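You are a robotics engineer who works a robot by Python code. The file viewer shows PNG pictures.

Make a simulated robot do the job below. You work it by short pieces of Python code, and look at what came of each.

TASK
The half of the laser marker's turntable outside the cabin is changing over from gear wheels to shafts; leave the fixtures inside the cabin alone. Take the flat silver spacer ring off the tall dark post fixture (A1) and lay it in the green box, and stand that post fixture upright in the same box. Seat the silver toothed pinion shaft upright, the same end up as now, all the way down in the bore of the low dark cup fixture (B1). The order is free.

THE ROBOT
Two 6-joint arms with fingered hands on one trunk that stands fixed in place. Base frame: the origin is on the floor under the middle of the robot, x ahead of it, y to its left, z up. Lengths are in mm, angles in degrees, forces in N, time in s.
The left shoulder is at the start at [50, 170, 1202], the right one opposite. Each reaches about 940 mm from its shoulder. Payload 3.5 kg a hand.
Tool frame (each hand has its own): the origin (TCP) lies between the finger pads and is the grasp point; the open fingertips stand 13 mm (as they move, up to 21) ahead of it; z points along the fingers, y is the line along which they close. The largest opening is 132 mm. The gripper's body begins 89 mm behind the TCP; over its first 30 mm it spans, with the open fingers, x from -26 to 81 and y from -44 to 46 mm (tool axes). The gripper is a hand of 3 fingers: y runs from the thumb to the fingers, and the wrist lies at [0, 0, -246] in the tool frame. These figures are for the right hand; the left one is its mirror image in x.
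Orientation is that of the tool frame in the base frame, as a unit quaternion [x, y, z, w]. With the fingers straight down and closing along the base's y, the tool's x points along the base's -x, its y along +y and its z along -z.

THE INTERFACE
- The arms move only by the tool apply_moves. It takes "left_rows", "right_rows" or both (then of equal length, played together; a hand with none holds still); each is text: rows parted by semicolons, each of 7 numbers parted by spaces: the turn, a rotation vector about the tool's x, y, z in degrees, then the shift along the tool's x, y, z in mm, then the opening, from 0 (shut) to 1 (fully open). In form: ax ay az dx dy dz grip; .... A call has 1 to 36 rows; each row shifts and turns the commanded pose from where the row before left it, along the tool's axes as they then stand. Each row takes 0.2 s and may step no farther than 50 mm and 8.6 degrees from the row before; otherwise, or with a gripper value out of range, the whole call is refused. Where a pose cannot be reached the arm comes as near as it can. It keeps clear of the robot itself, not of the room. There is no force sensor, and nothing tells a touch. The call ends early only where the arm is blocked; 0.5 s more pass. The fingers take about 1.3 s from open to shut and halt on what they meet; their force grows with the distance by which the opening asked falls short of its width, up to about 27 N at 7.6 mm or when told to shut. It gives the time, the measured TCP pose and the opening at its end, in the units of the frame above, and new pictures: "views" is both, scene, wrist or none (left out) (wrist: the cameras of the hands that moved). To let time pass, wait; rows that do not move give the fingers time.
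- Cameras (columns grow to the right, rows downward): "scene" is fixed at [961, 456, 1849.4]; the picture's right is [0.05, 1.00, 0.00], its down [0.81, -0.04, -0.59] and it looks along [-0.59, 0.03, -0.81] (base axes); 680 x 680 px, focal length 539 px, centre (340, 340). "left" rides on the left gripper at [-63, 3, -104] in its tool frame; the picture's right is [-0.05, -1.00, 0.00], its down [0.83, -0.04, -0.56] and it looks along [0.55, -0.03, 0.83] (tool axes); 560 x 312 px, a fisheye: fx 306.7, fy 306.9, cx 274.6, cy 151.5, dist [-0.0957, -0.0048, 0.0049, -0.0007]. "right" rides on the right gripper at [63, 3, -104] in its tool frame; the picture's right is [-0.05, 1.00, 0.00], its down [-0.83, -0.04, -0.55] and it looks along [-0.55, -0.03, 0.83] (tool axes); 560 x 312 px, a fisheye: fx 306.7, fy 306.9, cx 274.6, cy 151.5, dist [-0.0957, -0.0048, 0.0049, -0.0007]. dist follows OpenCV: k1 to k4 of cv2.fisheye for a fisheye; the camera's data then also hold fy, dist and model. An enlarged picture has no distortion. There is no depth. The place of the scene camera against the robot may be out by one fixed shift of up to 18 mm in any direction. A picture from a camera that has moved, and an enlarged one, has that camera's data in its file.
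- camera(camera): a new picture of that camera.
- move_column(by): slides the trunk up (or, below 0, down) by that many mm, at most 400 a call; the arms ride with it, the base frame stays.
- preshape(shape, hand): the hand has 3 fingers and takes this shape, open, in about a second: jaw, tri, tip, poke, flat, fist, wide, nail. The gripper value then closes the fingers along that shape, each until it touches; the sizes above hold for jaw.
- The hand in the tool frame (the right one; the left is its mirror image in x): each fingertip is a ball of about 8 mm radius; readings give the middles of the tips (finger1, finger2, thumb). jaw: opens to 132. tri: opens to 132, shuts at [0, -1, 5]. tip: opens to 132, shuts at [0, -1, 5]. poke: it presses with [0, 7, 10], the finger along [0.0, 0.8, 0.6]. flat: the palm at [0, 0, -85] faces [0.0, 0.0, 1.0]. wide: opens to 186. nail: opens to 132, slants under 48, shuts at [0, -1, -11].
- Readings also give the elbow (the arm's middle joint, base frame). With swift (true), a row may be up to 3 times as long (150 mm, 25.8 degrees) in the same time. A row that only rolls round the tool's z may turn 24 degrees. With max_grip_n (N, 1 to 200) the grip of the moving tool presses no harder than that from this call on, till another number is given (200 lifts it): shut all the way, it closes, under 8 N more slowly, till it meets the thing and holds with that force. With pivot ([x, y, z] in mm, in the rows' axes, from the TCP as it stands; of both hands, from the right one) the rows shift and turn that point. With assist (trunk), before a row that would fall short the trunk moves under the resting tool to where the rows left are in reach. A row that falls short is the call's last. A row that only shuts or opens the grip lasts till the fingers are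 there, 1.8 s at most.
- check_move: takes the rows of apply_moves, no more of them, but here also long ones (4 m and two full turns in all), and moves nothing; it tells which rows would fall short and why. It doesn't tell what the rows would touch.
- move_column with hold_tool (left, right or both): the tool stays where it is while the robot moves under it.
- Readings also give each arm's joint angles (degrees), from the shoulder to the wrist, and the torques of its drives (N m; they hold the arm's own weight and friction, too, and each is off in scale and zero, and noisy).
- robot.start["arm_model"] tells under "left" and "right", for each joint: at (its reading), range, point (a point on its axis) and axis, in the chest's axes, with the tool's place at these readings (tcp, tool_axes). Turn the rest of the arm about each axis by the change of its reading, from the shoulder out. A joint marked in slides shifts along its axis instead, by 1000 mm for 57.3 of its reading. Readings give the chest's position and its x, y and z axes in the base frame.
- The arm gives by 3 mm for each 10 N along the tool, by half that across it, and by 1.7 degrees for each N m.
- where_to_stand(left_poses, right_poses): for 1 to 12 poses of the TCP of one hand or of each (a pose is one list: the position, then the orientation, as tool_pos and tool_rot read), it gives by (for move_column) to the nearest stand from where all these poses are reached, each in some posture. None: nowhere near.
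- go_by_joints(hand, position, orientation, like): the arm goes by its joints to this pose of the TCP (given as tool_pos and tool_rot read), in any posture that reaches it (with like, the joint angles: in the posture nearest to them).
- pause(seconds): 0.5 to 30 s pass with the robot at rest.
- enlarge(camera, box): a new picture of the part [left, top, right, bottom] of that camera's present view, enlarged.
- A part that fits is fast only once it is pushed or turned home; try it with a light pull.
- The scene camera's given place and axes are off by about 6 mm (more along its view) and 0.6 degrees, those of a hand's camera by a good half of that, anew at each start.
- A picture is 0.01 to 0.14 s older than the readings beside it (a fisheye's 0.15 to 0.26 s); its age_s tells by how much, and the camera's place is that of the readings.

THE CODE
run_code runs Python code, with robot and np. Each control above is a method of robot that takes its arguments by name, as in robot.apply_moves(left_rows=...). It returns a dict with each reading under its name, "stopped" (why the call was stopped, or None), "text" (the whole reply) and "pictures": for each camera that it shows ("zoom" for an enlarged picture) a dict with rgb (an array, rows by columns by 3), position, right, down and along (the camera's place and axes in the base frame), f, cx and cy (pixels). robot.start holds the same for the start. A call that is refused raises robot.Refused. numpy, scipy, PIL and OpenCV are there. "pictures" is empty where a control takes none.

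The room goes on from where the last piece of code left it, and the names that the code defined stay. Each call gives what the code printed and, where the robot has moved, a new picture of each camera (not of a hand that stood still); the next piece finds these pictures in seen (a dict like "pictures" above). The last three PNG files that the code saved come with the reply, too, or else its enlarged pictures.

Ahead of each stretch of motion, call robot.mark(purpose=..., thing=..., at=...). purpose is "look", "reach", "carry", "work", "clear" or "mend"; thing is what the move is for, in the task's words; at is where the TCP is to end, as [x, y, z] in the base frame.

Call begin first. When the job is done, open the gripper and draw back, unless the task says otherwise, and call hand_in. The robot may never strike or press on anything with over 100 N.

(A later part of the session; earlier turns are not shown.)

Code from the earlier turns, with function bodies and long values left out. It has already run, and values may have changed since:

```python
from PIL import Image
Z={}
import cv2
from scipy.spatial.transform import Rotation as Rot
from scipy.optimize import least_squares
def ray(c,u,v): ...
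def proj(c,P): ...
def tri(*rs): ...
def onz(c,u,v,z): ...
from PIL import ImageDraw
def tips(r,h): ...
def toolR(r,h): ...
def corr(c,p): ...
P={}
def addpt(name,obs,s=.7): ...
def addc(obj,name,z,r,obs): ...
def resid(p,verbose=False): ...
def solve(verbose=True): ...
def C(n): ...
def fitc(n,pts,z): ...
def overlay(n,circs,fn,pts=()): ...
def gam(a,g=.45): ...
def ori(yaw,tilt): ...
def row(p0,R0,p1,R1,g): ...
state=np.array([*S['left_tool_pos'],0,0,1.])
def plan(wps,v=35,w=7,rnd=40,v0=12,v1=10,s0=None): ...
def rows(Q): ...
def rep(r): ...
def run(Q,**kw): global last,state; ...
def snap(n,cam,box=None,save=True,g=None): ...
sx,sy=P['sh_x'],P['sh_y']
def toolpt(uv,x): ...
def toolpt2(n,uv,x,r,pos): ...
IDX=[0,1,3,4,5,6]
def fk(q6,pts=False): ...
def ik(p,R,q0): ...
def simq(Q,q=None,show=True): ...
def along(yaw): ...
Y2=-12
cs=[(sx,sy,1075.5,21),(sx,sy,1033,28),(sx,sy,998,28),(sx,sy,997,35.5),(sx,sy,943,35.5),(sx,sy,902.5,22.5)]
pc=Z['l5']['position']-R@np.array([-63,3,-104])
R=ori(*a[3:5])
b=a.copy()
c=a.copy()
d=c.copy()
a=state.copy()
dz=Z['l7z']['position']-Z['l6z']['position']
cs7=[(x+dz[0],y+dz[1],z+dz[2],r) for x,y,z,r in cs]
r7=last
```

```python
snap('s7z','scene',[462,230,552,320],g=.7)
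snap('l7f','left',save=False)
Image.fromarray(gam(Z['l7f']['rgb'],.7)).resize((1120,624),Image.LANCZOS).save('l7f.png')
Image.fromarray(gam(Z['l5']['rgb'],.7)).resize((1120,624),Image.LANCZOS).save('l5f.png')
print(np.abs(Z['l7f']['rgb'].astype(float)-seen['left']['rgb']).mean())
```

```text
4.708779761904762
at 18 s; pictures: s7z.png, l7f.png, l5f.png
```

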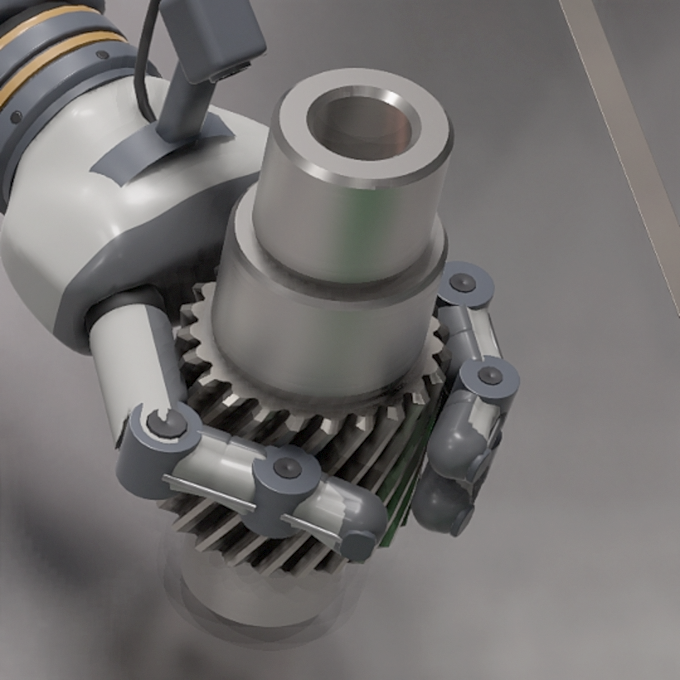

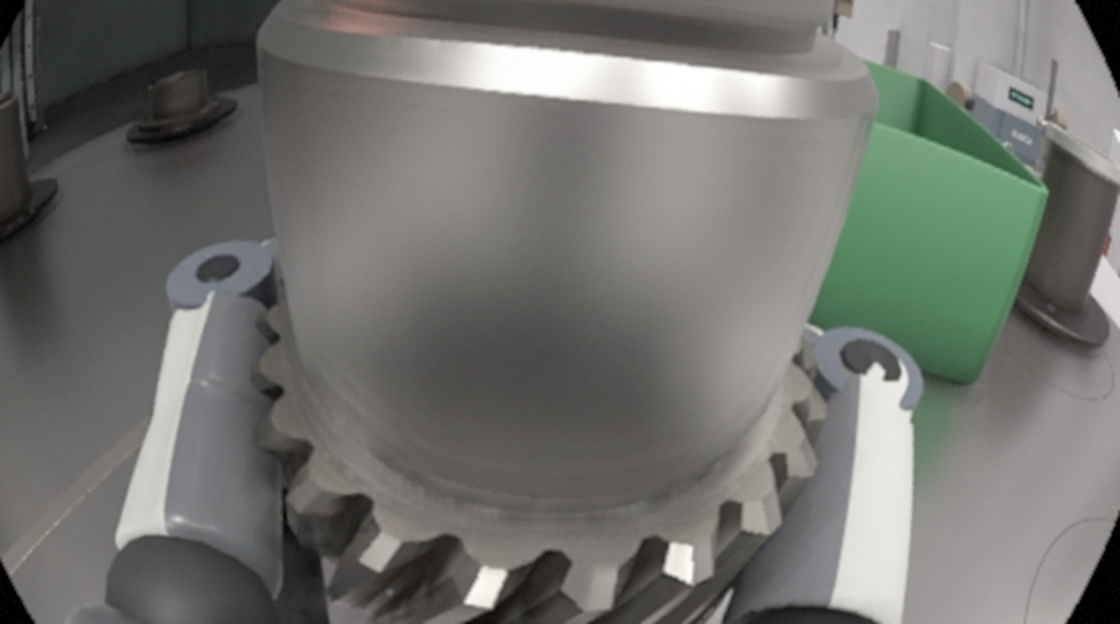

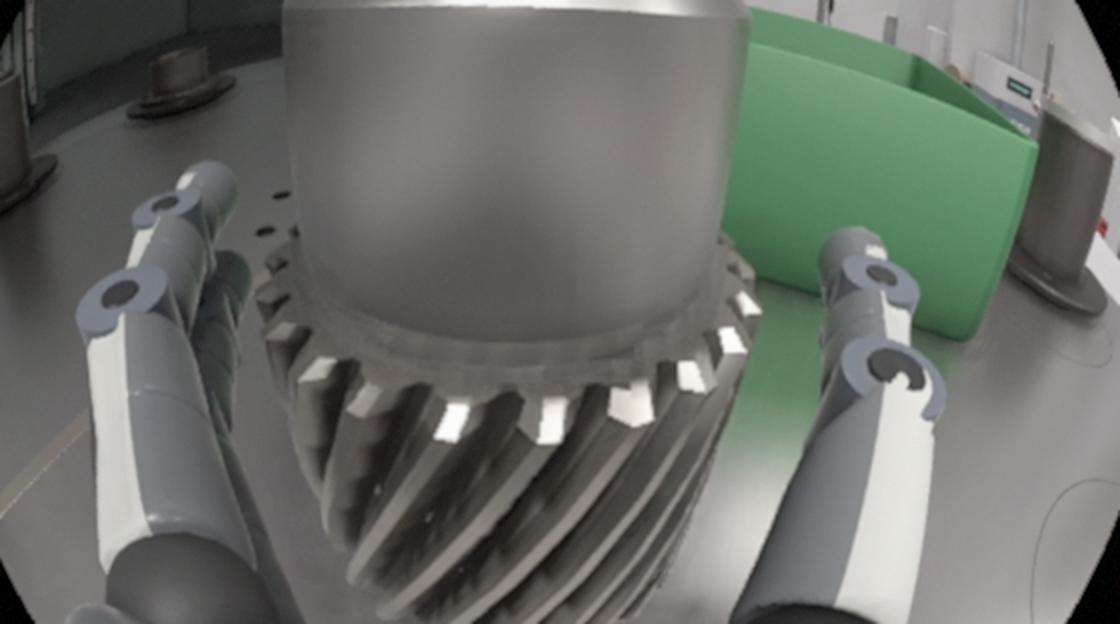

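```python
def circ_res(c,pts,top,ax,s,r):
    # ax points up; distance of the ray from the circle, in mm (3D nearest), signed
    ctr=top-ax*s;a=np.cross(ax,[0,1,0]);a/=np.linalg.norm(a);b=np.cross(ax,a)
    t=np.linspace(0,2*np.pi,721);X=ctr+r*(np.outer(np.cos(t),a)+np.outer(np.sin(t),b))
    q=proj(c,X);out=[]
    for uv in pts:
        i=np.argmin(np.hypot(*(q[:-1]-uv).T));tg=q[i+1]-q[i-1 if i else -2];tg/=np.linalg.norm(tg)
        e=(uv[0]-q[i,0])*tg[1]-(uv[1]-q[i,1])*tg[0]
        out.append(e*np.linalg.norm(X[i]-c['position'])/c['f'])
    return out
def sil_res(c,pts,top,ax,r):
    out=[]
    for uv in pts:
        o,d=ray(c,*uv);n=np.cross(d,ax);n/=np.linalg.norm(n);out.append(abs(n@(top-o))-r)
    return out
def axv(a,b):v=np.array([np.tan(np.radians(a)),np.tan(np.radians(b)),1]);return v/np.linalg.norm(v)
# dimensions from the standing pictures
top0=np.array([sx,sy,1075.5]);up=np.array([0,0,1.])
print('sil top j',sil_res(C('shaft'),[(326,178),(315,210),(480,200),(470,235)],top0,up,0))
print('sil 28',sil_res(C('shaft'),[(283,255),(270,295),(467,290),(455,330)],top0,up,0))
print('sil foot',sil_res(C('shaft'),[(218,505),(349,535)],top0,up,0))
print('sil l5',sil_res(C('l5z'),[(114,45),(132,140),(150,225),(474,65),(458,140),(442,215)],top0,up,0))
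print('sil l6',sil_res(C('l6z'),[(97,20),(120,130),(143,225),(535,40),(508,140),(484,225)],top0,up,0))
print('sil l2',sil_res(C('l2sh'),[(125,290),(145,240),(458,300),(442,240)],top0,up,0))
for s_ in (172,173,174,175):print(s_,np.round(circ_res(C('shaft'),np.array([(232,549),(285,571),(330,560)]),top0,up,s_,22.5),1))
```

```text
sil top j [np.float64(22.836950653572725), np.float64(22.99068417905709), np.float64(22.42771026928551), np.float64(23.344844553709923)]
sil 28 [np.float64(28.06588345031216), np.float64(28.11238540914292), np.float64(28.398846146714224), np.float64(29.393401426373803)]
sil foot [np.float64(23.16941560252588), np.float64(21.322758305172925)]
sil l5 [np.float64(28.389859436012696), np.float64(28.719156939069624), np.float64(28.784168787673707), np.float64(28.458711810209664), np.float64(28.701797467432755), np.float64(29.000103089193075)]
sil l6 [np.float64(30.83774746173525), np.float64(31.085437903778562), np.float64(30.922894736049443), np.float64(28.722192680386037), np.float64(29.128919153637614), np.float64(29.419408634256108)]
sil l2 [np.float64(22.892810744710825), np.float64(23.063984996208944), np.float64(22.851880728312345), np.float64(22.99962791463552)]
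172 [-1.3 -0.1  1.1]
173 [-0.7  0.6  1.6]
174 [-0.1  1.3  2. ]
175 [0.5 1.9 2.4]
at 18 s; pictures: none, as the robot has not moved
```

```python
def fitshaft(obs,x0,free=True):
    def f(x):
        top=x[:3];ax=axv(*x[3:5]);out=[]
        for n,kind,pts,s,r,w in obs:
            c=C(n);pts=np.array(pts,float);t=top+(x[5:8] if Z[n]['cam']=='left' else 0)
            if isinstance(s,str):s=x[8]
            out+=[w*e for e in (circ_res(c,pts,t,ax,s,r) if kind=='c' else sil_res(c,pts,t,ax,r))]
        return np.r_[out,x[5:8]/1.5*.3,(x[8]-43)*.3/1.]
    s=least_squares(f,[*x0,0,0,0,43],diff_step=None,x_scale=1.0,loss='soft_l1',f_scale=.5)
    print('res',np.round(s.fun,1));x=s.x
    print('top',x[:3],'lean x,y',x[3:5].round(2).tolist(),'foot',x[:3]-175*axv(*x[3:5]),'handcam offs',x[5:8],x[8]);return x
h=lambda L:[((u+.5)/2-.5,(v+.5)/2-.5) for u,v in L]
obs7=[('s7z','c',[(306,122),(422,124),(362,85),(365,161)],0,14.46,1),
('s7z','c',[(279,120),(448,124),(363,179),(362,68)],0,21.06,1),
('s7z','c',[(186,590),(220,616),(270,626),(320,610)],173,23,.6),
('s7z','s',[(264,165),(255,205),(449,160),(440,205)],0,23,1),
('s7z','s',[(224,255),(214,305),(442,280),(430,330)],0,28.2,1),
('l7z','s',[(96,90),(116,170),(138,255),(552,155),(530,215),(508,285)],0,28.2,1),
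('l7z','c',[(120,85),(200,112),(300,128),(420,136),(520,135)],'s',28.2,1)]
x7=fitshaft(obs7,[228,822,1090,-5,-3])
obs5=[('s5h','c',[(347,339),(415,341),(381,315),(381,363)],0,14.46,1),
('s5h','c',[(331,338),(430,342),(380,374),(380,305)],0,21.06,1),
('s5h','c',[(270,620),(297,627),(325,619)],173,23,.6),
('l5z','s',[(114,45),(132,140),(150,225),(474,65),(458,140),(442,215)],0,28.2,1),
('l5z','c',[(130,33),(200,44),(300,52),(400,57),(455,56)],'s',28.2,1)]
x5=fitshaft(obs5,[sx,sy,1075.5,0,0])
```

```text
res [-0.3  0.1 -0.   0.1 -0.5  0.2 -0.  -0.  -0.6 -0.1  0.2  0.5 -0.4 -0.3
 -0.4  0.2 -0.2 -0.2  0.3  0.6  0.1  0.1 -0.1 -0.5 -0.   1.   0.  -0.1
  0.   0.2 -0.1 -0.4 -0.2  0.3 -0.2]
top [ 226.5  820.6 1090.4] lean x,y [-2.34, -3.6] foot [233.7 831.6 915.9] handcam offs [-2.1 -0.9  1.4] 42.34655971150224
res [-0.1 -0.3 -0.3  0.  -0.3 -0.1 -0.  -0.  -0.1 -0.3 -0.2 -0.3  0.   0.1
 -0.2 -0.   0.2 -3.3  0.2  1.9  0.8 -1.7 -0.  -0.3 -0.7  0.3]
top [ 235.6  829.4 1075.6] lean x,y [0.23, 0.23] foot [234.9 828.7 900.6] handcam offs [-0.1 -1.3 -3.5] 44.0833770364249
at 18 s; pictures: none, as the robot has not moved
```

```python
last=robot.pause(seconds=1.5);rep(last)
snap('l8z','left',[100,0,412,312],save=False)
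snap('s8z','scene',[462,230,552,320],save=False)
def flow(a,b,pts):
    g=lambda n:cv2.cvtColor(Z[n]['rgb'],cv2.COLOR_RGB2GRAY)
    p=np.array(pts,np.float32).reshape(-1,1,2)
    q,st,_=cv2.calcOpticalFlowPyrLK(g(a),g(b),p,None,winSize=(41,41),maxLevel=3)
    return (q-p).reshape(-1,2)
print(flow('l7z','l8z',[(283,470),(424,455),(205,450),(350,115),(77,243)]))
print(flow('s7z','s8z',[(362,120),(395,100),(330,425),(287,468)]))
Image.fromarray(np.hstack([Z['l7z']['rgb'],Z['l8z']['rgb']])).save('a.png')
```

```text
stopped None t 19.3 pos [270.6, 847.5, 994.4] err [-0.4 -1.3  0.4] roterr [0.12, 0.19, 0.16] w 29.0
 tips [[-12.5, 10.8, 1.2], [11.6, 12.1, 0.8], [0.0, -21.5, 1.2]] 
 q [90.3, 70.3, 0.0, 10.6, 98.9, -66.7, -21.9] tq [0.21, 32.64, 0.6, -17.42, 5.44, -2.38, 0.1] chest [1.5, 5.3, 1200.6]
[[ -0.   -0.2]
 [  0.   -0.1]
 [ -0.1  -0.1]
 [100.9   5.7]
 [  0.   -0.1]]
[[3.9 5.4]
 [2.9 5. ]
 [0.8 3.7]
 [0.6 3.7]]
at 19 s; pictures: scene, left, a.png
```

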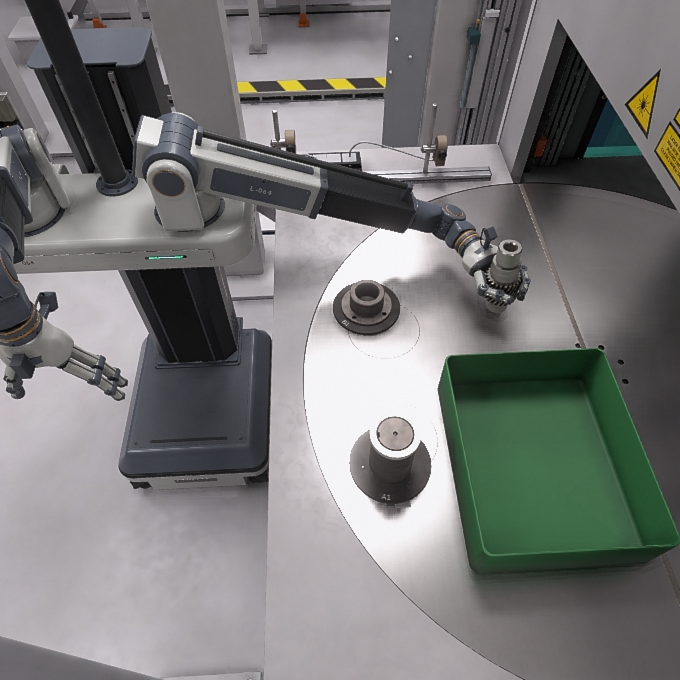

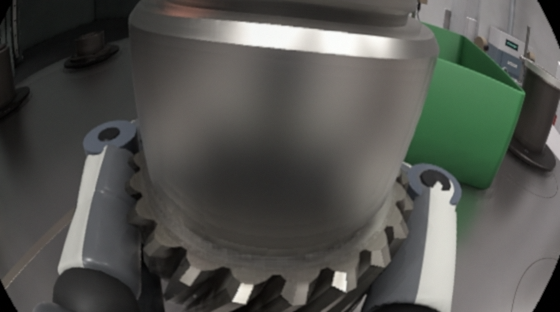

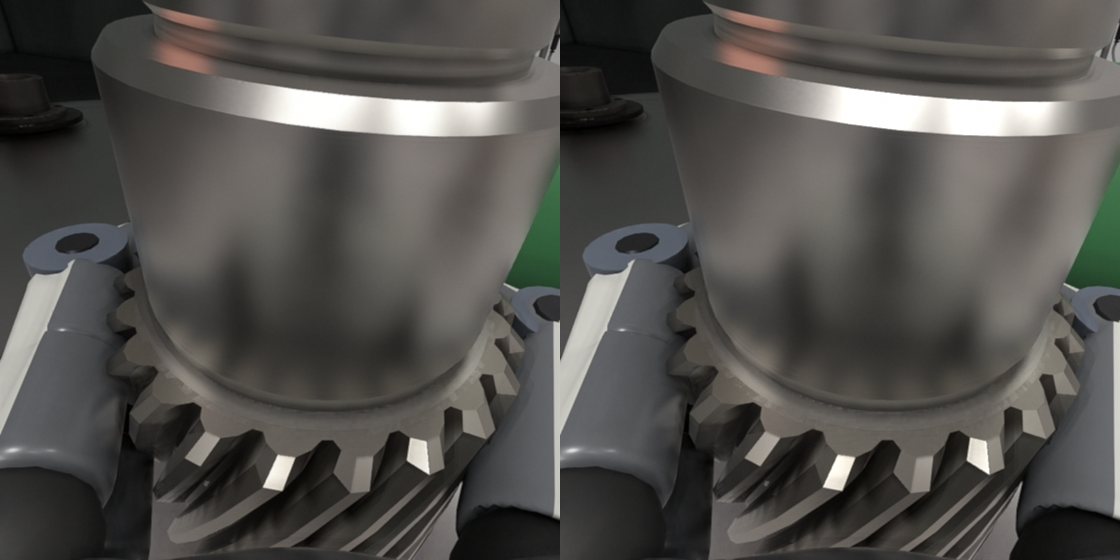

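```python
def ori(yaw,tilt,roll=0):
    return Rot.from_euler('z',yaw,degrees=True)*Rot.from_euler('y',-tilt,degrees=True)*Rot.from_quat([0,1,0,0])*Rot.from_euler('z',roll,degrees=True)
state=np.r_[state,0.]
def o7(s):return ori(s[3],s[4],s[6])
def plan(wps,v=35,w=7,rnd=40,v0=12,v1=10,s0=None,acc=9):
    W=[np.array(state if s0 is None else s0,float)]+[np.r_[np.array(a,float),0][:7] for a in wps]
    def L(a,b): return max(np.linalg.norm(b[:3]-a[:3]),np.linalg.norm((b-a)[[3,4,6]])*v/w,1e-6)
    pts=[W[0]]
    for i in range(1,len(W)-1):
        a,b,c=W[i-1:i+2];la,lc=L(a,b),L(b,c)
        p0=b+(a-b)*min(.5,rnd/la);p1=b+(c-b)*min(.5,rnd/lc)
        for t in np.linspace(0,1,15):pts.append((1-t)**2*p0+2*t*(1-t)*b+t*t*p1)
    pts.append(W[-1]);pts=np.array(pts)
    s=np.r_[0,np.cumsum([L(a,b) for a,b in zip(pts[:-1],pts[1:])])];T=s[-1]
    ss=np.linspace(0,T,400)
    vv=np.minimum(v,np.minimum(np.sqrt(min(v0,v)**2*.4+2*acc*ss),np.sqrt(min(v1,v)**2*.4+2*acc*.6*(T-ss))))
    tt=np.r_[0,np.cumsum(np.diff(ss)/(.5*(vv[1:]+vv[:-1])))];n=max(1,int(np.ceil(tt[-1])))
    sk=np.interp(np.linspace(0,tt[-1],n+1),tt,ss)
    return np.stack([np.interp(sk,s,pts[:,j]) for j in range(7)],1)
def rows(Q):return '; '.join(row(a[:3],o7(a),b[:3],o7(b),float(np.clip(b[5],0,1))) for a,b in zip(Q[:-1],Q[1:]))
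def rep(r):
    R=Rot.from_quat(r['left_tool_rot']);e=(R*o7(state).inv()).as_rotvec(degrees=True)
    print('stopped',r['stopped'],'t',r['time'],'pos',r['left_tool_pos'],'err',np.array(r['left_tool_pos'])-state[:3],'roterr',e.round(2).tolist(),'w',r['left_grip_width'])
    print(' tips',r['left_fingertips'],'\n q',r['left_joint angles'],'tq',r['left_joint torques'],'chest',r['chest position'])
def simq(Q,q=None,show=True):
    q=np.array(last['left_joint angles'])[IDX] if q is None else q
    for s in Q:
        q=ik(s[:3],o7(s),q);T,Rt,J,A=fk(q,True)
        if show:print(s,q,'wrist',J[4])
    return q
R7=toolR(r7,'left');p7=np.array(r7['left_tool_pos'])
ax_t=R7.T@axv(*x7[3:5]);foot_t=R7.T@(x7[:3]-175*axv(*x7[3:5])-p7);print(ax_t.round(3).tolist(),foot_t)
tr=least_squares(lambda a:ori(Y2,*a).apply(ax_t)[:2],[90,0]).x;print(tr)
def tcp_for(foot,yaw):return np.array(foot)-ori(yaw,*tr).apply(foot_t)
cx,cy=P['cup_x'],P['cup_y']
Q=plan([[*tcp_for([230,770,950],19),19,tr[0],0,tr[1]],[*tcp_for([222,650,990],2),2,tr[0],0,tr[1]],[*tcp_for([cx,cy+4,990],Y2),Y2,tr[0],0,tr[1]],[*tcp_for([cx,cy,975],Y2),Y2,tr[0],0,tr[1]]],v=22,w=4,v0=5,v1=5,acc=4,rnd=35)
for s in Q:print(s,s[:3]+o7(s).apply(foot_t))
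robot.mark(purpose='carry',thing='pinion shaft',at=list(map(float,tcp_for([cx,cy,922],Y2))))
run(Q)
snap('s9z','scene',[322,215,432,325],g=.7)
snap('l9z','left',[100,0,412,312],save=False)
print(flow('l7z','l9z',[(283,470),(424,455),(205,450),(77,243)]))
```

```text
[-0.998, -0.04, -0.05] [ 78.2   0.9 -41.4]
[87.1 -2.3]
[271.  848.8 994.   25.   90.    0.    0. ] [233.2 832.1 915.8]
[271.1 844.3 996.3  24.6  89.8   0.   -0.2] [233.  827.6 918.2]
[ 271.3  836.5 1000.3   23.8   89.4    0.    -0.4] [232.6 819.8 922.5]
[ 271.4  825.4 1006.1   22.7   88.9    0.    -0.9] [232.  808.5 928.7]
[ 271.7  810.8 1013.5   21.3   88.2    0.    -1.4] [231.3 794.  936.6]
[ 271.7  792.5 1021.9   19.4   87.6    0.    -1.9] [230.2 776.1 945.5]
[ 271.4  772.6 1029.8   17.1   87.2    0.    -2.2] [228.9 757.3 953.6]
[ 270.8  752.2 1036.4   14.6   87.1    0.    -2.3] [227.5 738.7 960.4]
[ 270.   731.7 1042.6   12.    87.1    0.    -2.3] [226.2 720.1 966.6]
[ 269.3  711.2 1048.8    9.3   87.1    0.    -2.3] [225.  701.6 972.8]
[ 268.5  690.6 1054.9    6.7   87.1    0.    -2.3] [223.8 683.1 978.9]
[ 267.7  670.  1060.5    4.1   87.1    0.    -2.3] [222.8 664.5 984.4]
[ 266.9  648.9 1064.1    1.4   87.1    0.    -2.3] [221.7 645.5 988.1]
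[ 266.1  627.5 1065.9   -1.3   87.1    0.    -2.3] [220.8 626.3 989.8]
[ 265.3  607.4 1066.    -3.8   87.1    0.    -2.3] [220.  608.1 990. ]
[ 264.6  589.5 1066.    -6.    87.1    0.    -2.3] [219.4 592.  990. ]
[ 264.   573.9 1066.    -8.    87.1    0.    -2.3] [218.8 578.  990. ]
[ 263.5  560.6 1065.5   -9.6   87.1    0.    -2.3] [218.5 565.9 989.5]
[ 263.   549.6 1064.   -11.    87.1    0.    -2.3] [218.2 556.  988. ]
[ 262.8  541.5 1060.9  -11.9   87.1    0.    -2.3] [218.  548.6 984.9]
[ 262.7  538.9 1055.1  -12.    87.1    0.    -2.3] [218.  546.1 979.1]
[ 262.7  537.8 1051.   -12.    87.1    0.    -2.3] [218. 545. 975.]
stopped None t 24.2 pos [262.3, 536.7, 1051.4] err [-0.4 -1.1  0.4] roterr [-0.11, 0.3, 0.08] w 28.8
 tips [[-12.5, 10.8, 1.2], [11.6, 12.1, 0.8], [0.0, -21.5, 1.2]] 
 q [94.1, 72.2, 0.0, 1.0, 81.9, -104.2, -16.9] tq [0.38, 19.79, 0.1, -15.82, 5.78, -2.07, 0.1] chest [0.7, 2.6, 1200.9]
[[-0.   5.8]
 [-0.8  6.1]
 [ 0.6  5.4]
 [-0.   0.2]]
at 24 s; pictures: scene, left, s9z.png
```

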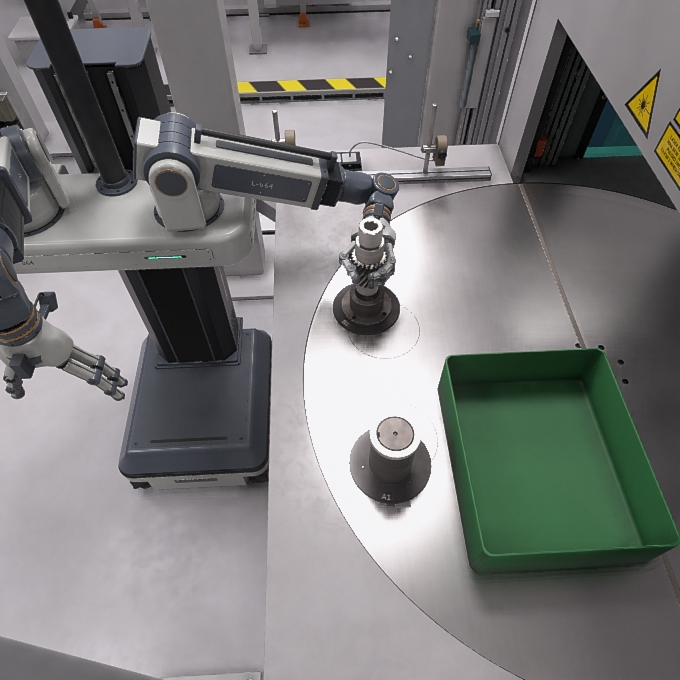

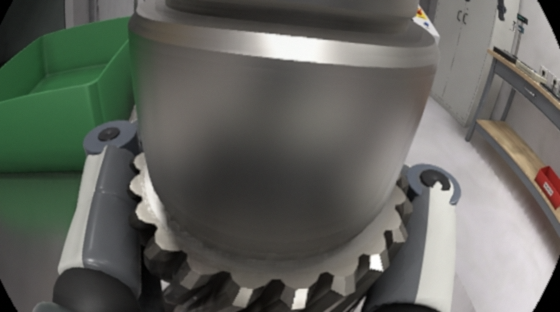

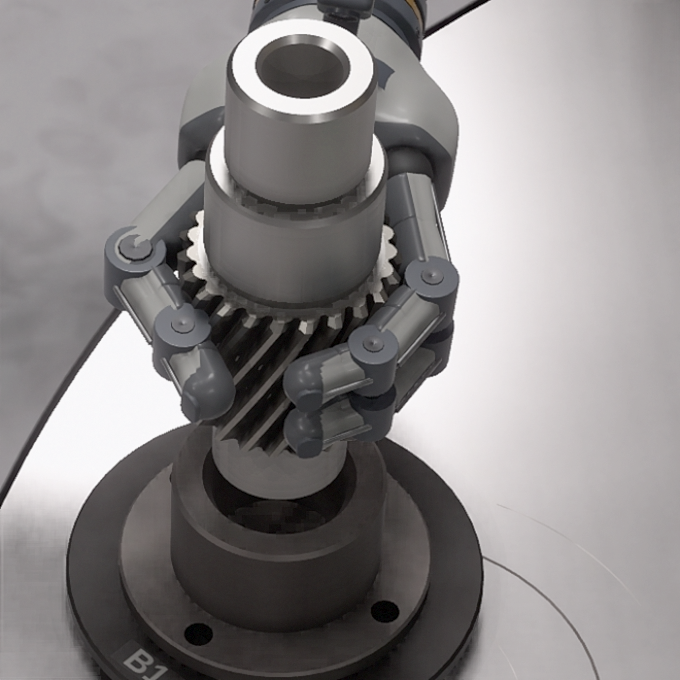

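```python
r9=last
snap('s9f','scene',[342,268,392,318],g=.6)
Image.fromarray(gam(Z['l9z']['rgb'],.7)).save('l9z.png')
def shaftcircs(n,x,fn,extra=()):
    top=x[:3];ax=axv(*x[3:5]);a=np.cross(ax,[0,1,0]);a/=np.linalg.norm(a);b=np.cross(ax,a);t=np.linspace(0,2*np.pi,120)
    im=Image.fromarray(gam(Z[n]['rgb'],.7));d=ImageDraw.Draw(im)
    for s,r in [(0,14.46),(0,21.06),(2,23),(43,28.2),(78,35.5),(132,35.5),(173,23)]:
        for p in proj(C(n),top-ax*s+r*(np.outer(np.cos(t),a)+np.outer(np.sin(t),b))):d.point([p[0],p[1]],fill='red');d.point([p[0]+1,p[1]],fill='red')
    for X,Y,z,r in extra:
        for p in proj(C(n),np.stack([X+r*np.cos(t),Y+r*np.sin(t),z+0*t],1)):d.point([p[0],p[1]],fill='cyan')
    im.save(fn)
obs9=[('s9z','c',[(256,66),(350,67),(303,33),(303,99)],0,14.46,1),
('s9z','c',[(233,64),(373,66),(302,114),(303,19)],0,21.06,1),
('s9z','c',[(222,474),(245,493),(279,499),(315,493),(338,475)],173,23,.8),
('s9z','s',[(226,105),(225,155),(377,105),(373,155)],0,23,1),
('s9z','s',[(205,190),(205,245),(386,190),(382,245)],0,28.2,1),
('s9z','s',[(212,440),(347,450)],0,23,.6),
('l9z','s',[(96,90),(116,170),(138,255),(552,155),(530,215),(508,285)],0,28.2,1),
('l9z','c',[(120,94),(200,122),(300,139),(420,147),(520,145)],'s',28.2,1)]
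x9=fitshaft(obs9,[cx,cy,1149,0,0])
shaftcircs('s9z',x9,'a.png',[(cx,cy,P['bore_z'],P['bore_r'])])
```

```text
res [ 0.1  0.4 -0.1 -0.  -0.2  0.1  0.   0.1 -0.  -0.3  0.2 -0.   0.1 -0.1
 -0.4  0.   0.1  0.3 -0.3 -0.1  0.3  0.2  0.   0.1  0.1 -0.  -0.5 -0.1
  1.   0.1  0.   0.1  0.1 -0.3 -0.4 -0.1  0.3 -0.2]
top [ 216.5  546.6 1149.8] lean x,y [-0.29, 0.61] foot [217.4 544.7 974.8] handcam offs [-1.9 -0.7  1.5] 42.39385715393246
at 24 s; pictures: s9f.png, l9z.png, a.png
```

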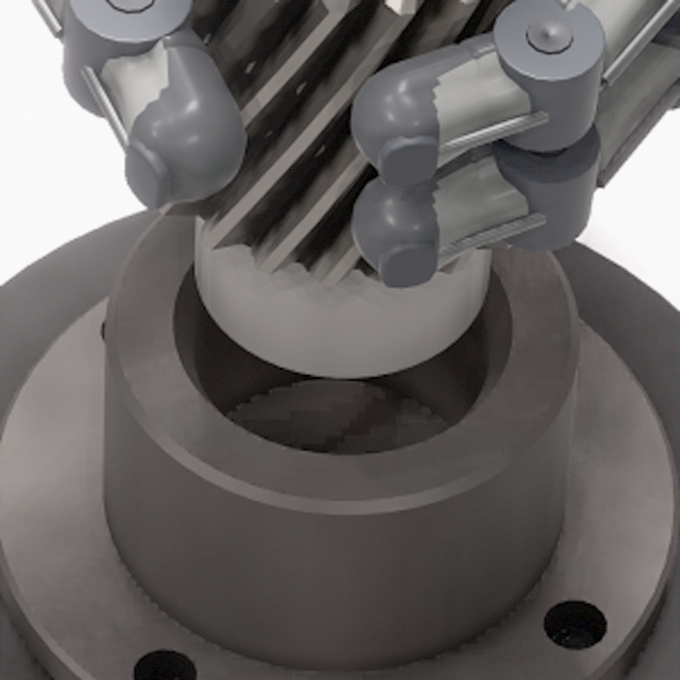

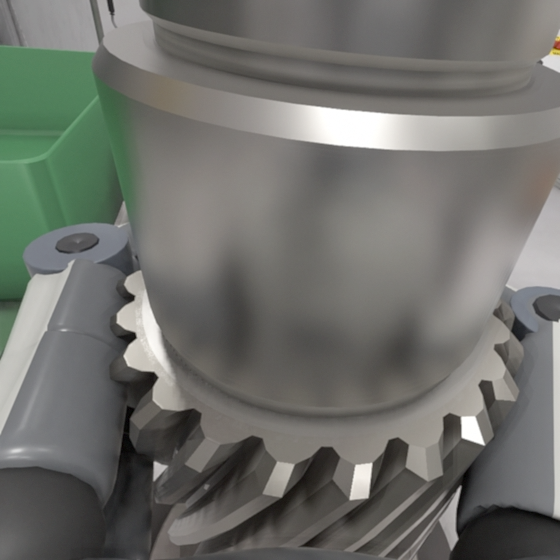

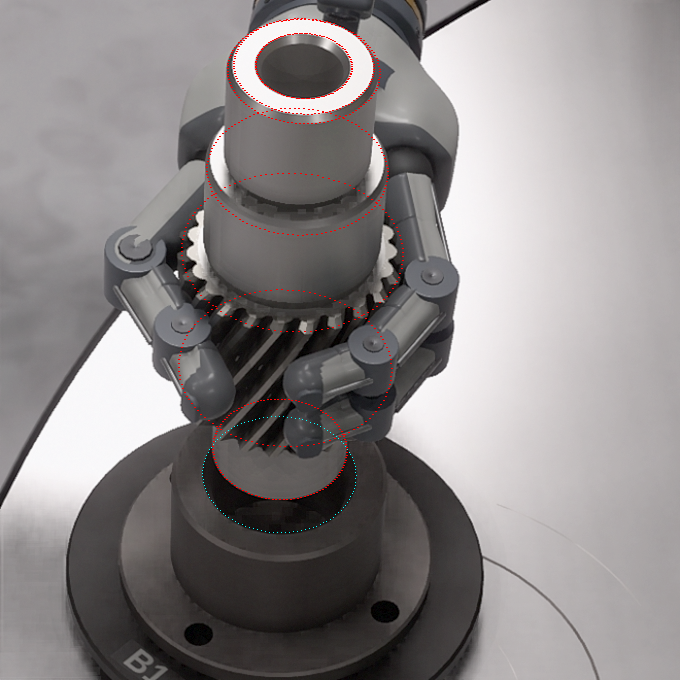

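```python
Rn=o7(state);ax_t=Rn.inv().apply(axv(*x9[3:5]));foot_t=Rn.inv().apply(x9[:3]-175*axv(*x9[3:5])-state[:3])
tr=least_squares(lambda a:ori(Y2,*a).apply(ax_t)[:2],[90,0]).x;print(tr,foot_t)
Q=plan([[*tcp_for([cx,cy,968],Y2),Y2,tr[0],0,tr[1]],[*tcp_for([cx,cy,950],Y2),Y2,tr[0],0,tr[1]]],v=5,w=2,v0=4,v1=5,acc=4,rnd=3)
run(Q)
snap('s10z','scene',[322,215,432,325],save=False)
snap('l10z','left',[100,0,412,312],save=False)
print(flow('l9z','l10z',[(283,476),(424,461),(205,455),(77,243)]))
shaftcircs('s10z',[cx,cy,1125,0,0],'a.png',[(cx,cy,P['bore_z'],P['bore_r'])])
```

```text
[86.7 -1.7] [ 78.5   0.5 -41.8]
stopped None t 26.4 pos [262.9, 535.7, 1026.2] err [-0.7 -1.6  0.3] roterr [-0.14, 0.12, 0.18] w 28.8
 tips [[-12.5, 10.8, 1.2], [11.6, 12.1, 0.8], [0.0, -21.5, 1.2]] 
 q [93.9, 69.2, 0.0, 1.4, 81.0, -103.6, -20.6] tq [0.47, 20.27, 0.81, -19.87, 5.6, -2.7, 0.15] chest [0.7, 2.7, 1200.9]
[[ 0.1 -0.7]
 [-0.1 -0.9]
 [ 0.4 -1. ]
 [ 0.   0.2]]
at 26 s; pictures: scene, left, a.png
```

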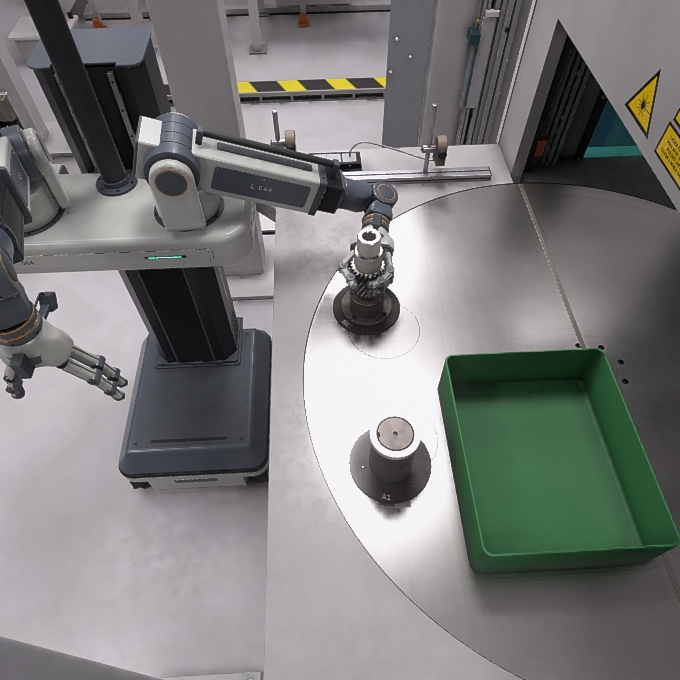

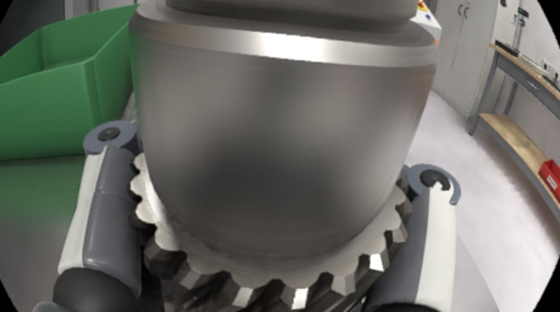

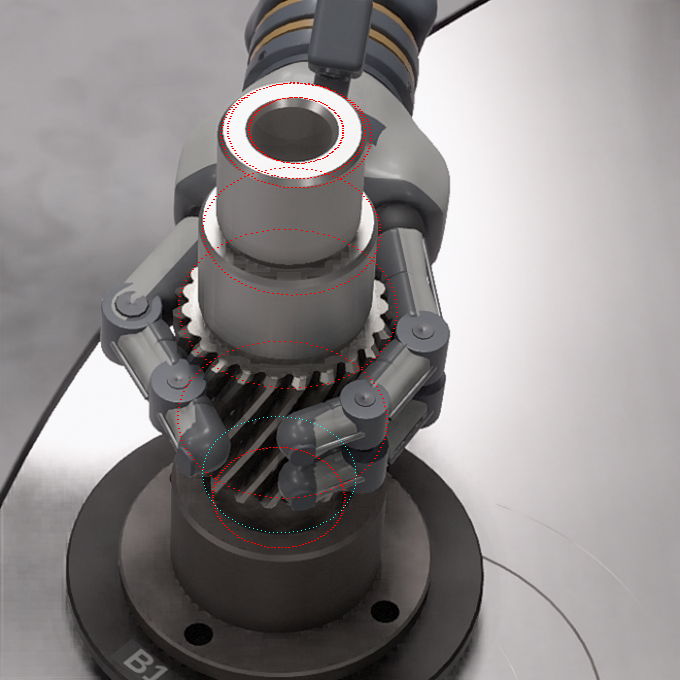

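```python
Q=plan([[*tcp_for([cx,cy+.7,921.5],Y2),Y2,tr[0],0,tr[1]]],v=6,w=2,v0=5,v1=3,acc=3)
run(Q)
snap('s11z','scene',[322,225,432,335],save=False)
snap('l11z','left',[100,0,412,312],save=False)
print(flow('l9z','l11z',[(283,476),(424,461),(205,455),(77,243)]))
shaftcircs('s11z',[cx,cy,1098,0,0],'a.png',[(cx,cy,P['cbase_z'],P['cbase_r'])])
```

```text
stopped None t 28.0 pos [262.0, 535.7, 1003.5] err [-1.6 -2.3  6.1] roterr [-0.08, 0.84, -0.16] w 28.8
 tips [[-12.5, 10.8, 1.2], [11.6, 12.1, 0.8], [0.0, -21.5, 1.2]] 
 q [93.8, 66.7, 0.0, 1.9, 79.8, -102.9, -23.1] tq [0.6, 13.72, 1.33, -12.96, 2.11, -1.03, 0.02] chest [1.7, 2.7, 1201.0]
[[-0.8 -1. ]
 [-0.3 -1.3]
 [-1.  -1. ]
 [-0.1  0.1]]
at 28 s; pictures: scene, left, a.png
```

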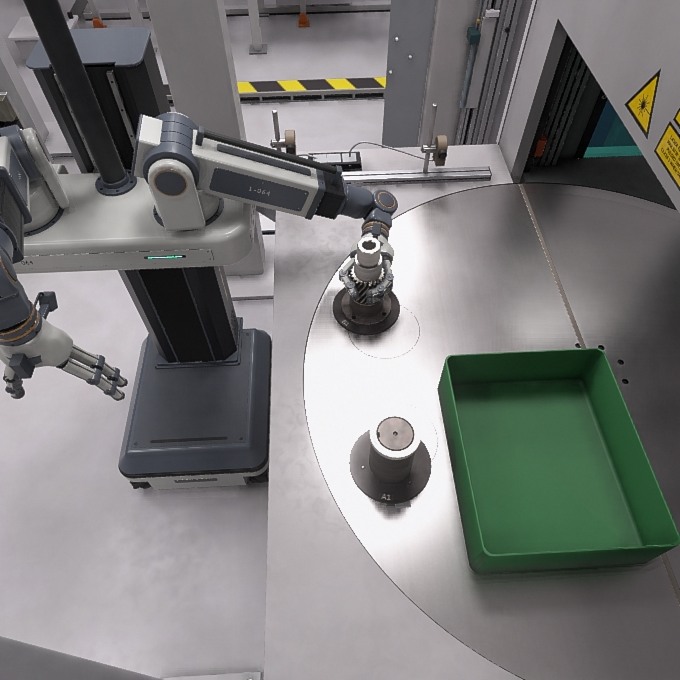

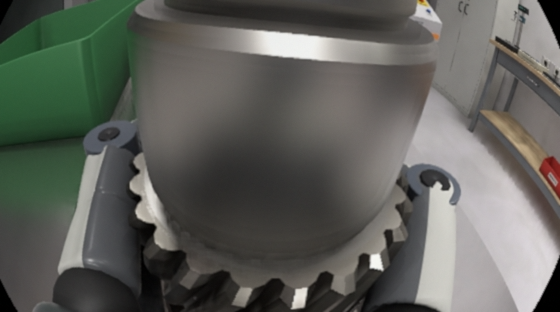

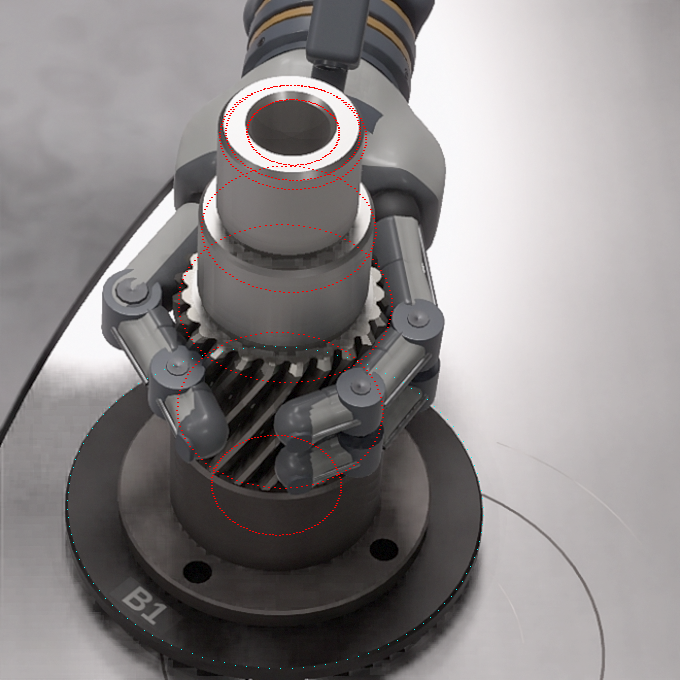

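```python
for z in (922,924,926,928):
    print(z,np.round(circ_res(C('lcup2'),np.array([(316,270),(294,198),(250,398),(160,429),(305,325)]),np.array([cx,cy,z]),up,0,23.6),1),
      np.round(circ_res(C('s9f'),np.array([(228,413),(275,388),(330,379),(390,391),(445,422)]),np.array([cx,cy,z]),up,0,23.6),1))
print('top now',fitc('s11z',[(245,124),(338,125),(291,91),(291,157)],1102))
snap('rp1','right',[512,42,560,122],g=.5)
snap('rp2','right',[528,66,560,104],g=.5,save=False)
snap('sp1','scene',[345,405,440,515],g=.5)
print(Z['rp1']['f'])
```

```text
922 [-0.3 -0.2 -1.1 -0.6 -0.7] [-0.4 -0.5 -0.5 -0.1 -0.1]
924 [ 0.7  0.2 -0.1  0.1  0.4] [0.6 0.7 0.8 1.2 0.9]
926 [1.7 0.7 1.  0.7 1.5] [1.5 2.  2.1 2.4 1.8]
928 [2.7 1.1 2.  1.3 2.6] [2.4 3.2 3.4 3.7 2.8]
top now [218.3 544.4  14.6]
278.9
at 28 s; pictures: rp1.png, sp1.png
```

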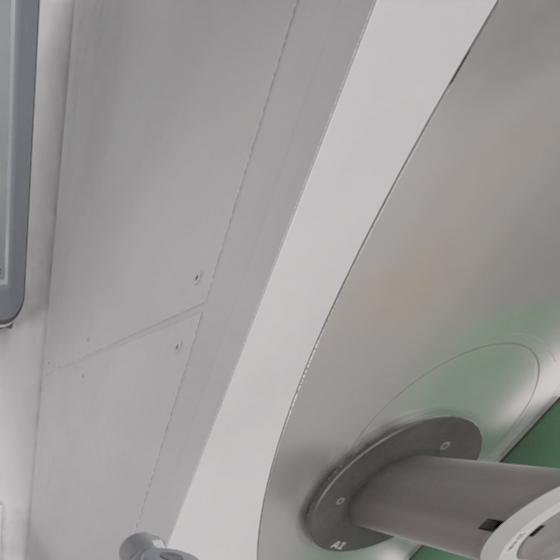

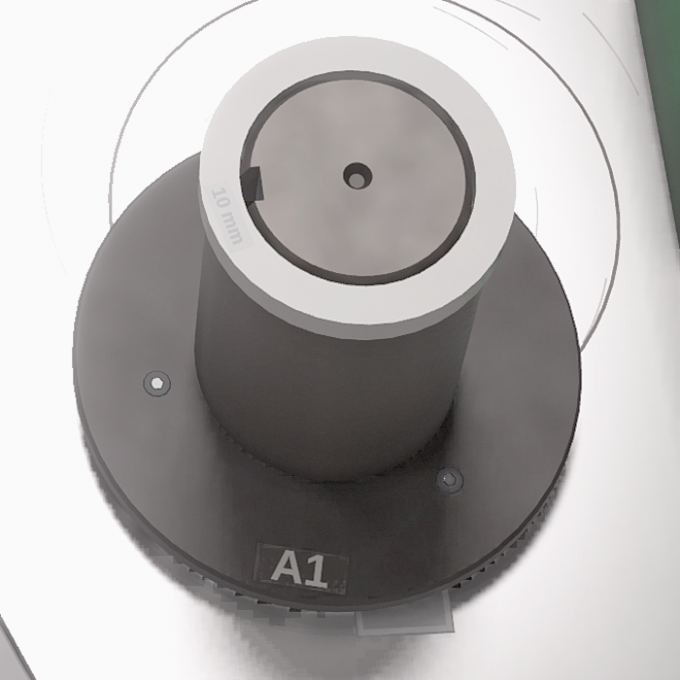

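```python
a=state.copy();a[2]-=6;a[4]+=.4
run(plan([a],v=2.5,w=2,v0=2.5,v1=2.5,acc=3))
snap('s12z','scene',[322,225,432,335],save=False)
snap('l12z','left',[100,0,412,312],save=False)
print(flow('l9z','l12z',[(283,476),(424,461),(205,455),(77,243)]))
print(flow('s11z','s12z',[(291,91),(245,124),(338,125),(197,572),(384,550)]))
shaftcircs('s12z',[cx,cy,1098,0,0],'a.png',[(cx,cy,P['cbase_z'],P['cbase_r'])])
```

```text
stopped None t 28.8 pos [262.8, 536.0, 1001.9] err [-0.8 -2.  10.5] roterr [0.16, 1.87, -0.09] w 28.8
 tips [[-12.5, 10.8, 1.2], [11.6, 12.1, 0.8], [0.0, -21.5, 1.2]] 
 q [93.8, 67.0, 0.0, 1.9, 79.0, -102.5, -22.9] tq [0.41, 5.82, 0.5, -6.28, -2.18, 0.3, -0.17] chest [0.2, -0.4, 1201.9]
[[-0.7  1.8]
 [-0.   1.4]
 [-1.1  1.5]
 [-0.   0.1]]
[[-0.2 -0.1]
 [-0.1 -0.2]
 [-0.1 -0.1]
 [-0.1 -0.2]
 [-0.1 -0.2]]
at 29 s; pictures: scene, left, a.png
```

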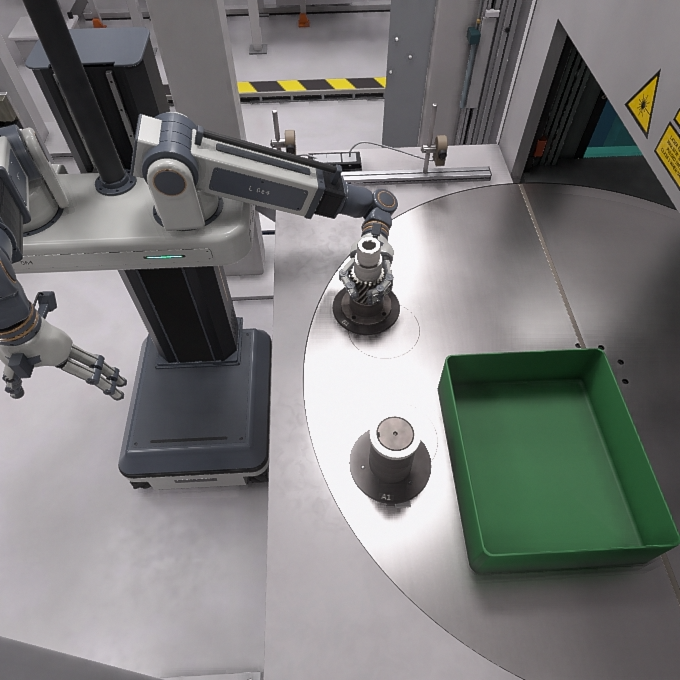

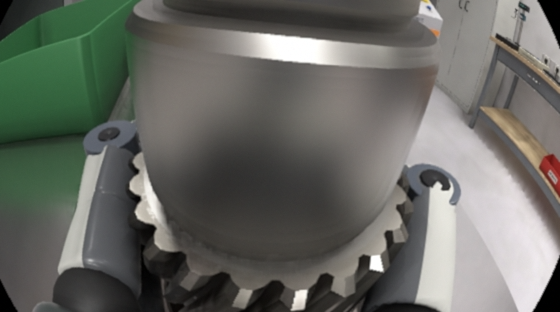

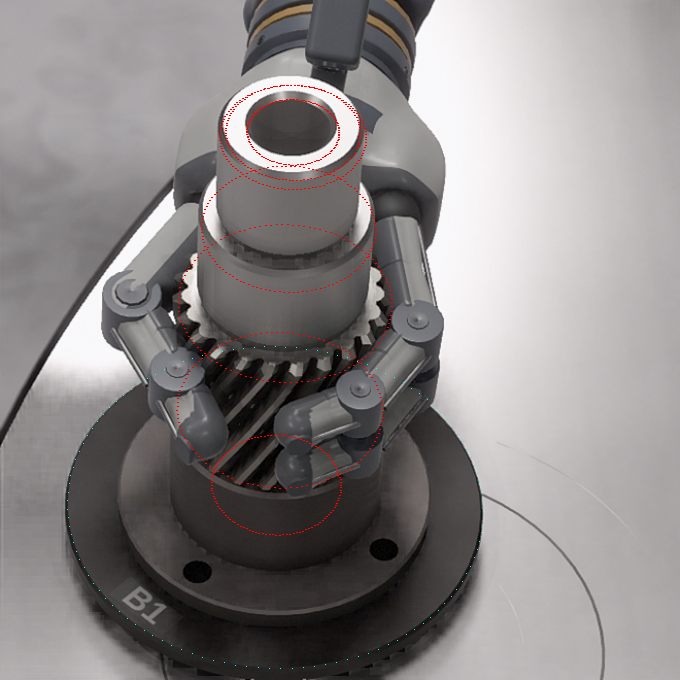

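```python
a=state.copy();b=a.copy();b[2]+=7;b[5]=.35;c=b.copy();c[5]=.85
bk=-along(Y2);p=c[:3]
YR=40;TR_=12
ring=np.array([585,560,1029.5])
zt=ori(YR,TR_).apply([0,0,1])
Q1=plan([[*(p+16*bk+[0,0,22]),Y2,86,.95],[*(p+30*bk+[0,0,100]),Y2,76,1],[*(p+10*bk+[0,0,160]),Y2+4,58,1]],s0=c,rnd=25,v0=8,v1=35,w=6)
Qall=plan([[*(p+16*bk+[0,0,22]),Y2,86,.95],[*(p+30*bk+[0,0,100]),Y2,76,1],[*(p+5*bk+[0,0,165]),Y2+4,58,1],[*(ring-110*zt+[-60,0,0]),YR-5,TR_+5,.9],[*(ring-45*zt),YR,TR_,.85]],s0=c,rnd=40,v0=8,w=6.5,v=40)
# clearance of the hand from the seated shaft
def handpts(w):
    yt=w/2+8;L=[]
    for sg,xs in ((1,(-12,12)),(-1,(0,))):
        ch=np.array([[22,-100],[60,-53],[min(66,yt+8),-22],[yt,5]])
        for x in xs:
            for u,v in zip(ch[:-1],ch[1:]):
                for t in np.linspace(0,1,5):
                    y,z=u+(v-u)*t;L.append([x,sg*y,z,11 if z<-15 else 8.5])
    for x in (-18,0,18):
        for y in np.linspace(-38,38,7):
            for z in (-96,-110,-125):L.append([x,y,z,10])
    for z in (-145,-170,-195,-220,-246):L.append([0,0,z,38])
    L.append([-66,0,-110,20])
    return np.array(L)
def clr_cyl(s,cyls):
    H=handpts(s[5]*132);X=s[:3]+o7(s).apply(H[:,:3]);m=1e9
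    for x,y,z0,z1,r in cyls:
        dr=np.hypot(X[:,0]-x,X[:,1]-y)-r;dz=np.maximum(z0-X[:,2],X[:,2]-z1)
        d=np.where((dr<0)&(dz<0),np.maximum(dr,dz),np.hypot(np.maximum(dr,0),np.maximum(dz,0)))-H[:,3];m=min(m,d.min())
    return round(m,1)
SH=[(cx,cy,900,1024,36),(cx,cy,1024,1061,28.5),(cx,cy,1061,1102,23)]
q=None
for s in Qall:
    q=simq([s],q,False);print(s,q,clr_cyl(s,SH))
print(len(Qall))
```

```text
[263.6 538.  998.4 -12.   87.1   0.8  -1.7] [  93.6   65.4    2.3   80.7 -102.9  -24.2] 1.8
[ 258.2  539.2 1006.1  -12.    86.7    0.9   -1.1] [  94.3   66.6    2.2   80.3 -103.6  -23.9] 5.5
[ 249.9  540.9 1022.3  -12.    85.4    0.9   -0.3] [  95.4   69.2    1.9   79.3 -104.5  -22.5] 11.2
[ 243.2  542.4 1048.6  -12.    82.4    1.    -0. ] [  96.1   74.1    1.2   77.3 -105.   -18.7] 22.1
[ 238.3  543.4 1084.4  -11.8   77.4    1.     0. ] [  96.3   81.4    0.5   74.3 -105.5  -12.7] 28.6
[ 241.2  542.8 1116.2  -10.9   71.     1.     0. ] [  95.1   89.2   -0.1   70.1 -104.8   -6.1] 35.0
[ 249.6  541.  1139.2   -9.5   64.7    1.     0. ] [  92.7   95.9   -0.6   65.3 -103.6    0.2] 46.2
[ 262.8  539.7 1156.6   -7.3   58.7    1.     0. ] [  89.3  101.7   -0.9   60.  -101.7    6.8] 61.4
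[ 285.7  539.7 1160.6   -3.3   53.6    1.     0. ] [ 84.2 105.3  -1.3  54.1 -97.1  13.8] 71.7
[ 312.7  540.4 1157.7    1.3   49.1    1.     0. ] [ 78.1 107.3  -1.6  47.4 -91.7  21.7] 80.6
[ 339.8  541.1 1154.9    6.    44.6    1.     0. ] [ 71.4 108.9  -1.5  39.8 -87.4  30.6] 92.0
[ 366.8  541.8 1152.    10.7   40.2    1.     0. ] [ 64.7 110.   -1.   31.6 -84.6  40.2] 106.3
[ 393.9  542.4 1149.1   15.4   35.7    0.9    0. ] [ 58.3 110.5  -0.1  23.6 -83.4  50. ] 123.5
[ 420.9  543.1 1146.3   20.    31.3    0.9    0. ] [ 52.6 110.4   1.2  16.3 -83.7  59.6] 143.0
[ 448.   543.8 1143.4   24.7   26.8    0.9    0. ] [ 47.7 110.    2.9  10.2 -85.2  68.4] 164.4
[ 474.9  544.5 1140.5   29.4   22.4    0.9    0. ] [ 43.6 109.2   4.8   5.4 -87.5  76.5] 186.4
[ 501.7  545.6 1134.1   33.6   18.4    0.9    0. ] [ 40.6 107.9   6.7   2.2 -89.8  83.3] 208.0
[ 527.4  547.8 1118.5   36.3   15.7    0.9    0. ] [ 38.5 105.7   8.2   0.6 -90.2  87.9] 228.8
[ 546.2  550.1 1102.1   37.7   14.3    0.9    0. ] [ 37.3 103.8   9.2  -0.1 -89.6  90.4] 244.6
[ 560.7  551.9 1089.    38.8   13.2    0.9    0. ] [ 36.5 102.2  10.   -0.5 -89.1  92.2] 256.9
[ 571.2  553.2 1079.5   39.5   12.5    0.9    0. ] [ 35.9 101.2  10.6  -0.7 -88.8  93.5] 265.4
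[ 577.8  554.  1073.5   40.    12.     0.8    0. ] [ 35.6 100.5  11.   -0.9 -88.6  94.3] 270.2
22
at 29 s; pictures: none, as the robot has not moved
```

```python
Qall=plan([[*(p+16*bk+[0,0,22]),Y2,86,.95],[*(p+32*bk+[0,0,100]),Y2-2,77,1],[250,568,1165,Y2-2,58,1],[400,585,1150,2,30,1],[*(ring-100*zt+[-40,5,0]),YR-8,TR_+3,.9],[*(ring-45*zt),YR,TR_,.85]],s0=c,rnd=40,v0=8,w=7,v=40)
q=None;qs=[]
for s in Qall:
    q=simq([s],q,False);qs.append([*q,clr_cyl(s,SH)])
qs=np.array(qs);print(len(Qall),qs.min(0),qs.max(0),qs[:8,-1])
if qs[:,2].min()>0.15:
    robot.mark(purpose='clear',thing='pinion shaft',at=[250,568,1165])
    Qfull=np.vstack([a,b,Qall])
    run(np.array([a,b,c]))
    snap('s13z','scene',[322,225,432,335],save=False)
    print(flow('s11z','s13z',[(291,91),(245,124),(338,125),(197,572),(384,550)]))
    robot.mark(purpose='reach',thing='spacer ring',at=list(map(float,ring)))
    run(Qall)
    snap('s14z','scene',[322,225,432,335],g=.7)
    snap('l14','left',[150,0,400,250],g=.7)
```

```text
22 [  35.6   65.4    1.1   -0.9 -107.7  -24.2    1.8] [ 96.3 108.9  11.   80.7 -88.6  94.3 270.2] [ 1.8  5.4 10.9 21.8 27.5 27.4 40.  54.6]
stopped None t 31.3 pos [263.0, 536.5, 1001.0] err [-0.6 -1.5  2.6] roterr [-0.02, 0.17, -0.22] w 109.6
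 tips [[-11.9, 64.4, 5.7], [12.7, 64.4, 4.8], [0.4, -65.0, 4.3]] 
 q [93.8, 66.0, 0.0, 2.1, 80.5, -103.2, -23.8] tq [0.06, 10.01, 0.58, -10.24, 0.77, -0.46, 0.09] chest [0.3, 0.1, 1201.5]
[[ 0.5 -0.2]
 [ 0.  -0.3]
 [ 0.  -0.2]
 [ 0.8 -0.5]
 [-1.  -0.4]]
stopped None t 36.1 pos [577.2, 551.8, 1074.8] err [-0.6 -2.2  1.3] roterr [0.09, 0.19, -0.01] w 110.5
 tips [[-11.9, 64.4, 5.7], [12.7, 64.4, 4.8], [0.4, -65.0, 4.3]] 
 q [35.6, 100.9, 0.0, 10.9, -1.0, -89.0, 94.3] tq [0.85, 15.62, 1.0, 4.3, -0.09, 0.17, 0.0] chest [0.8, 0.6, 1200.7]
at 36 s; pictures: scene, left, s14z.png, l14.png
```

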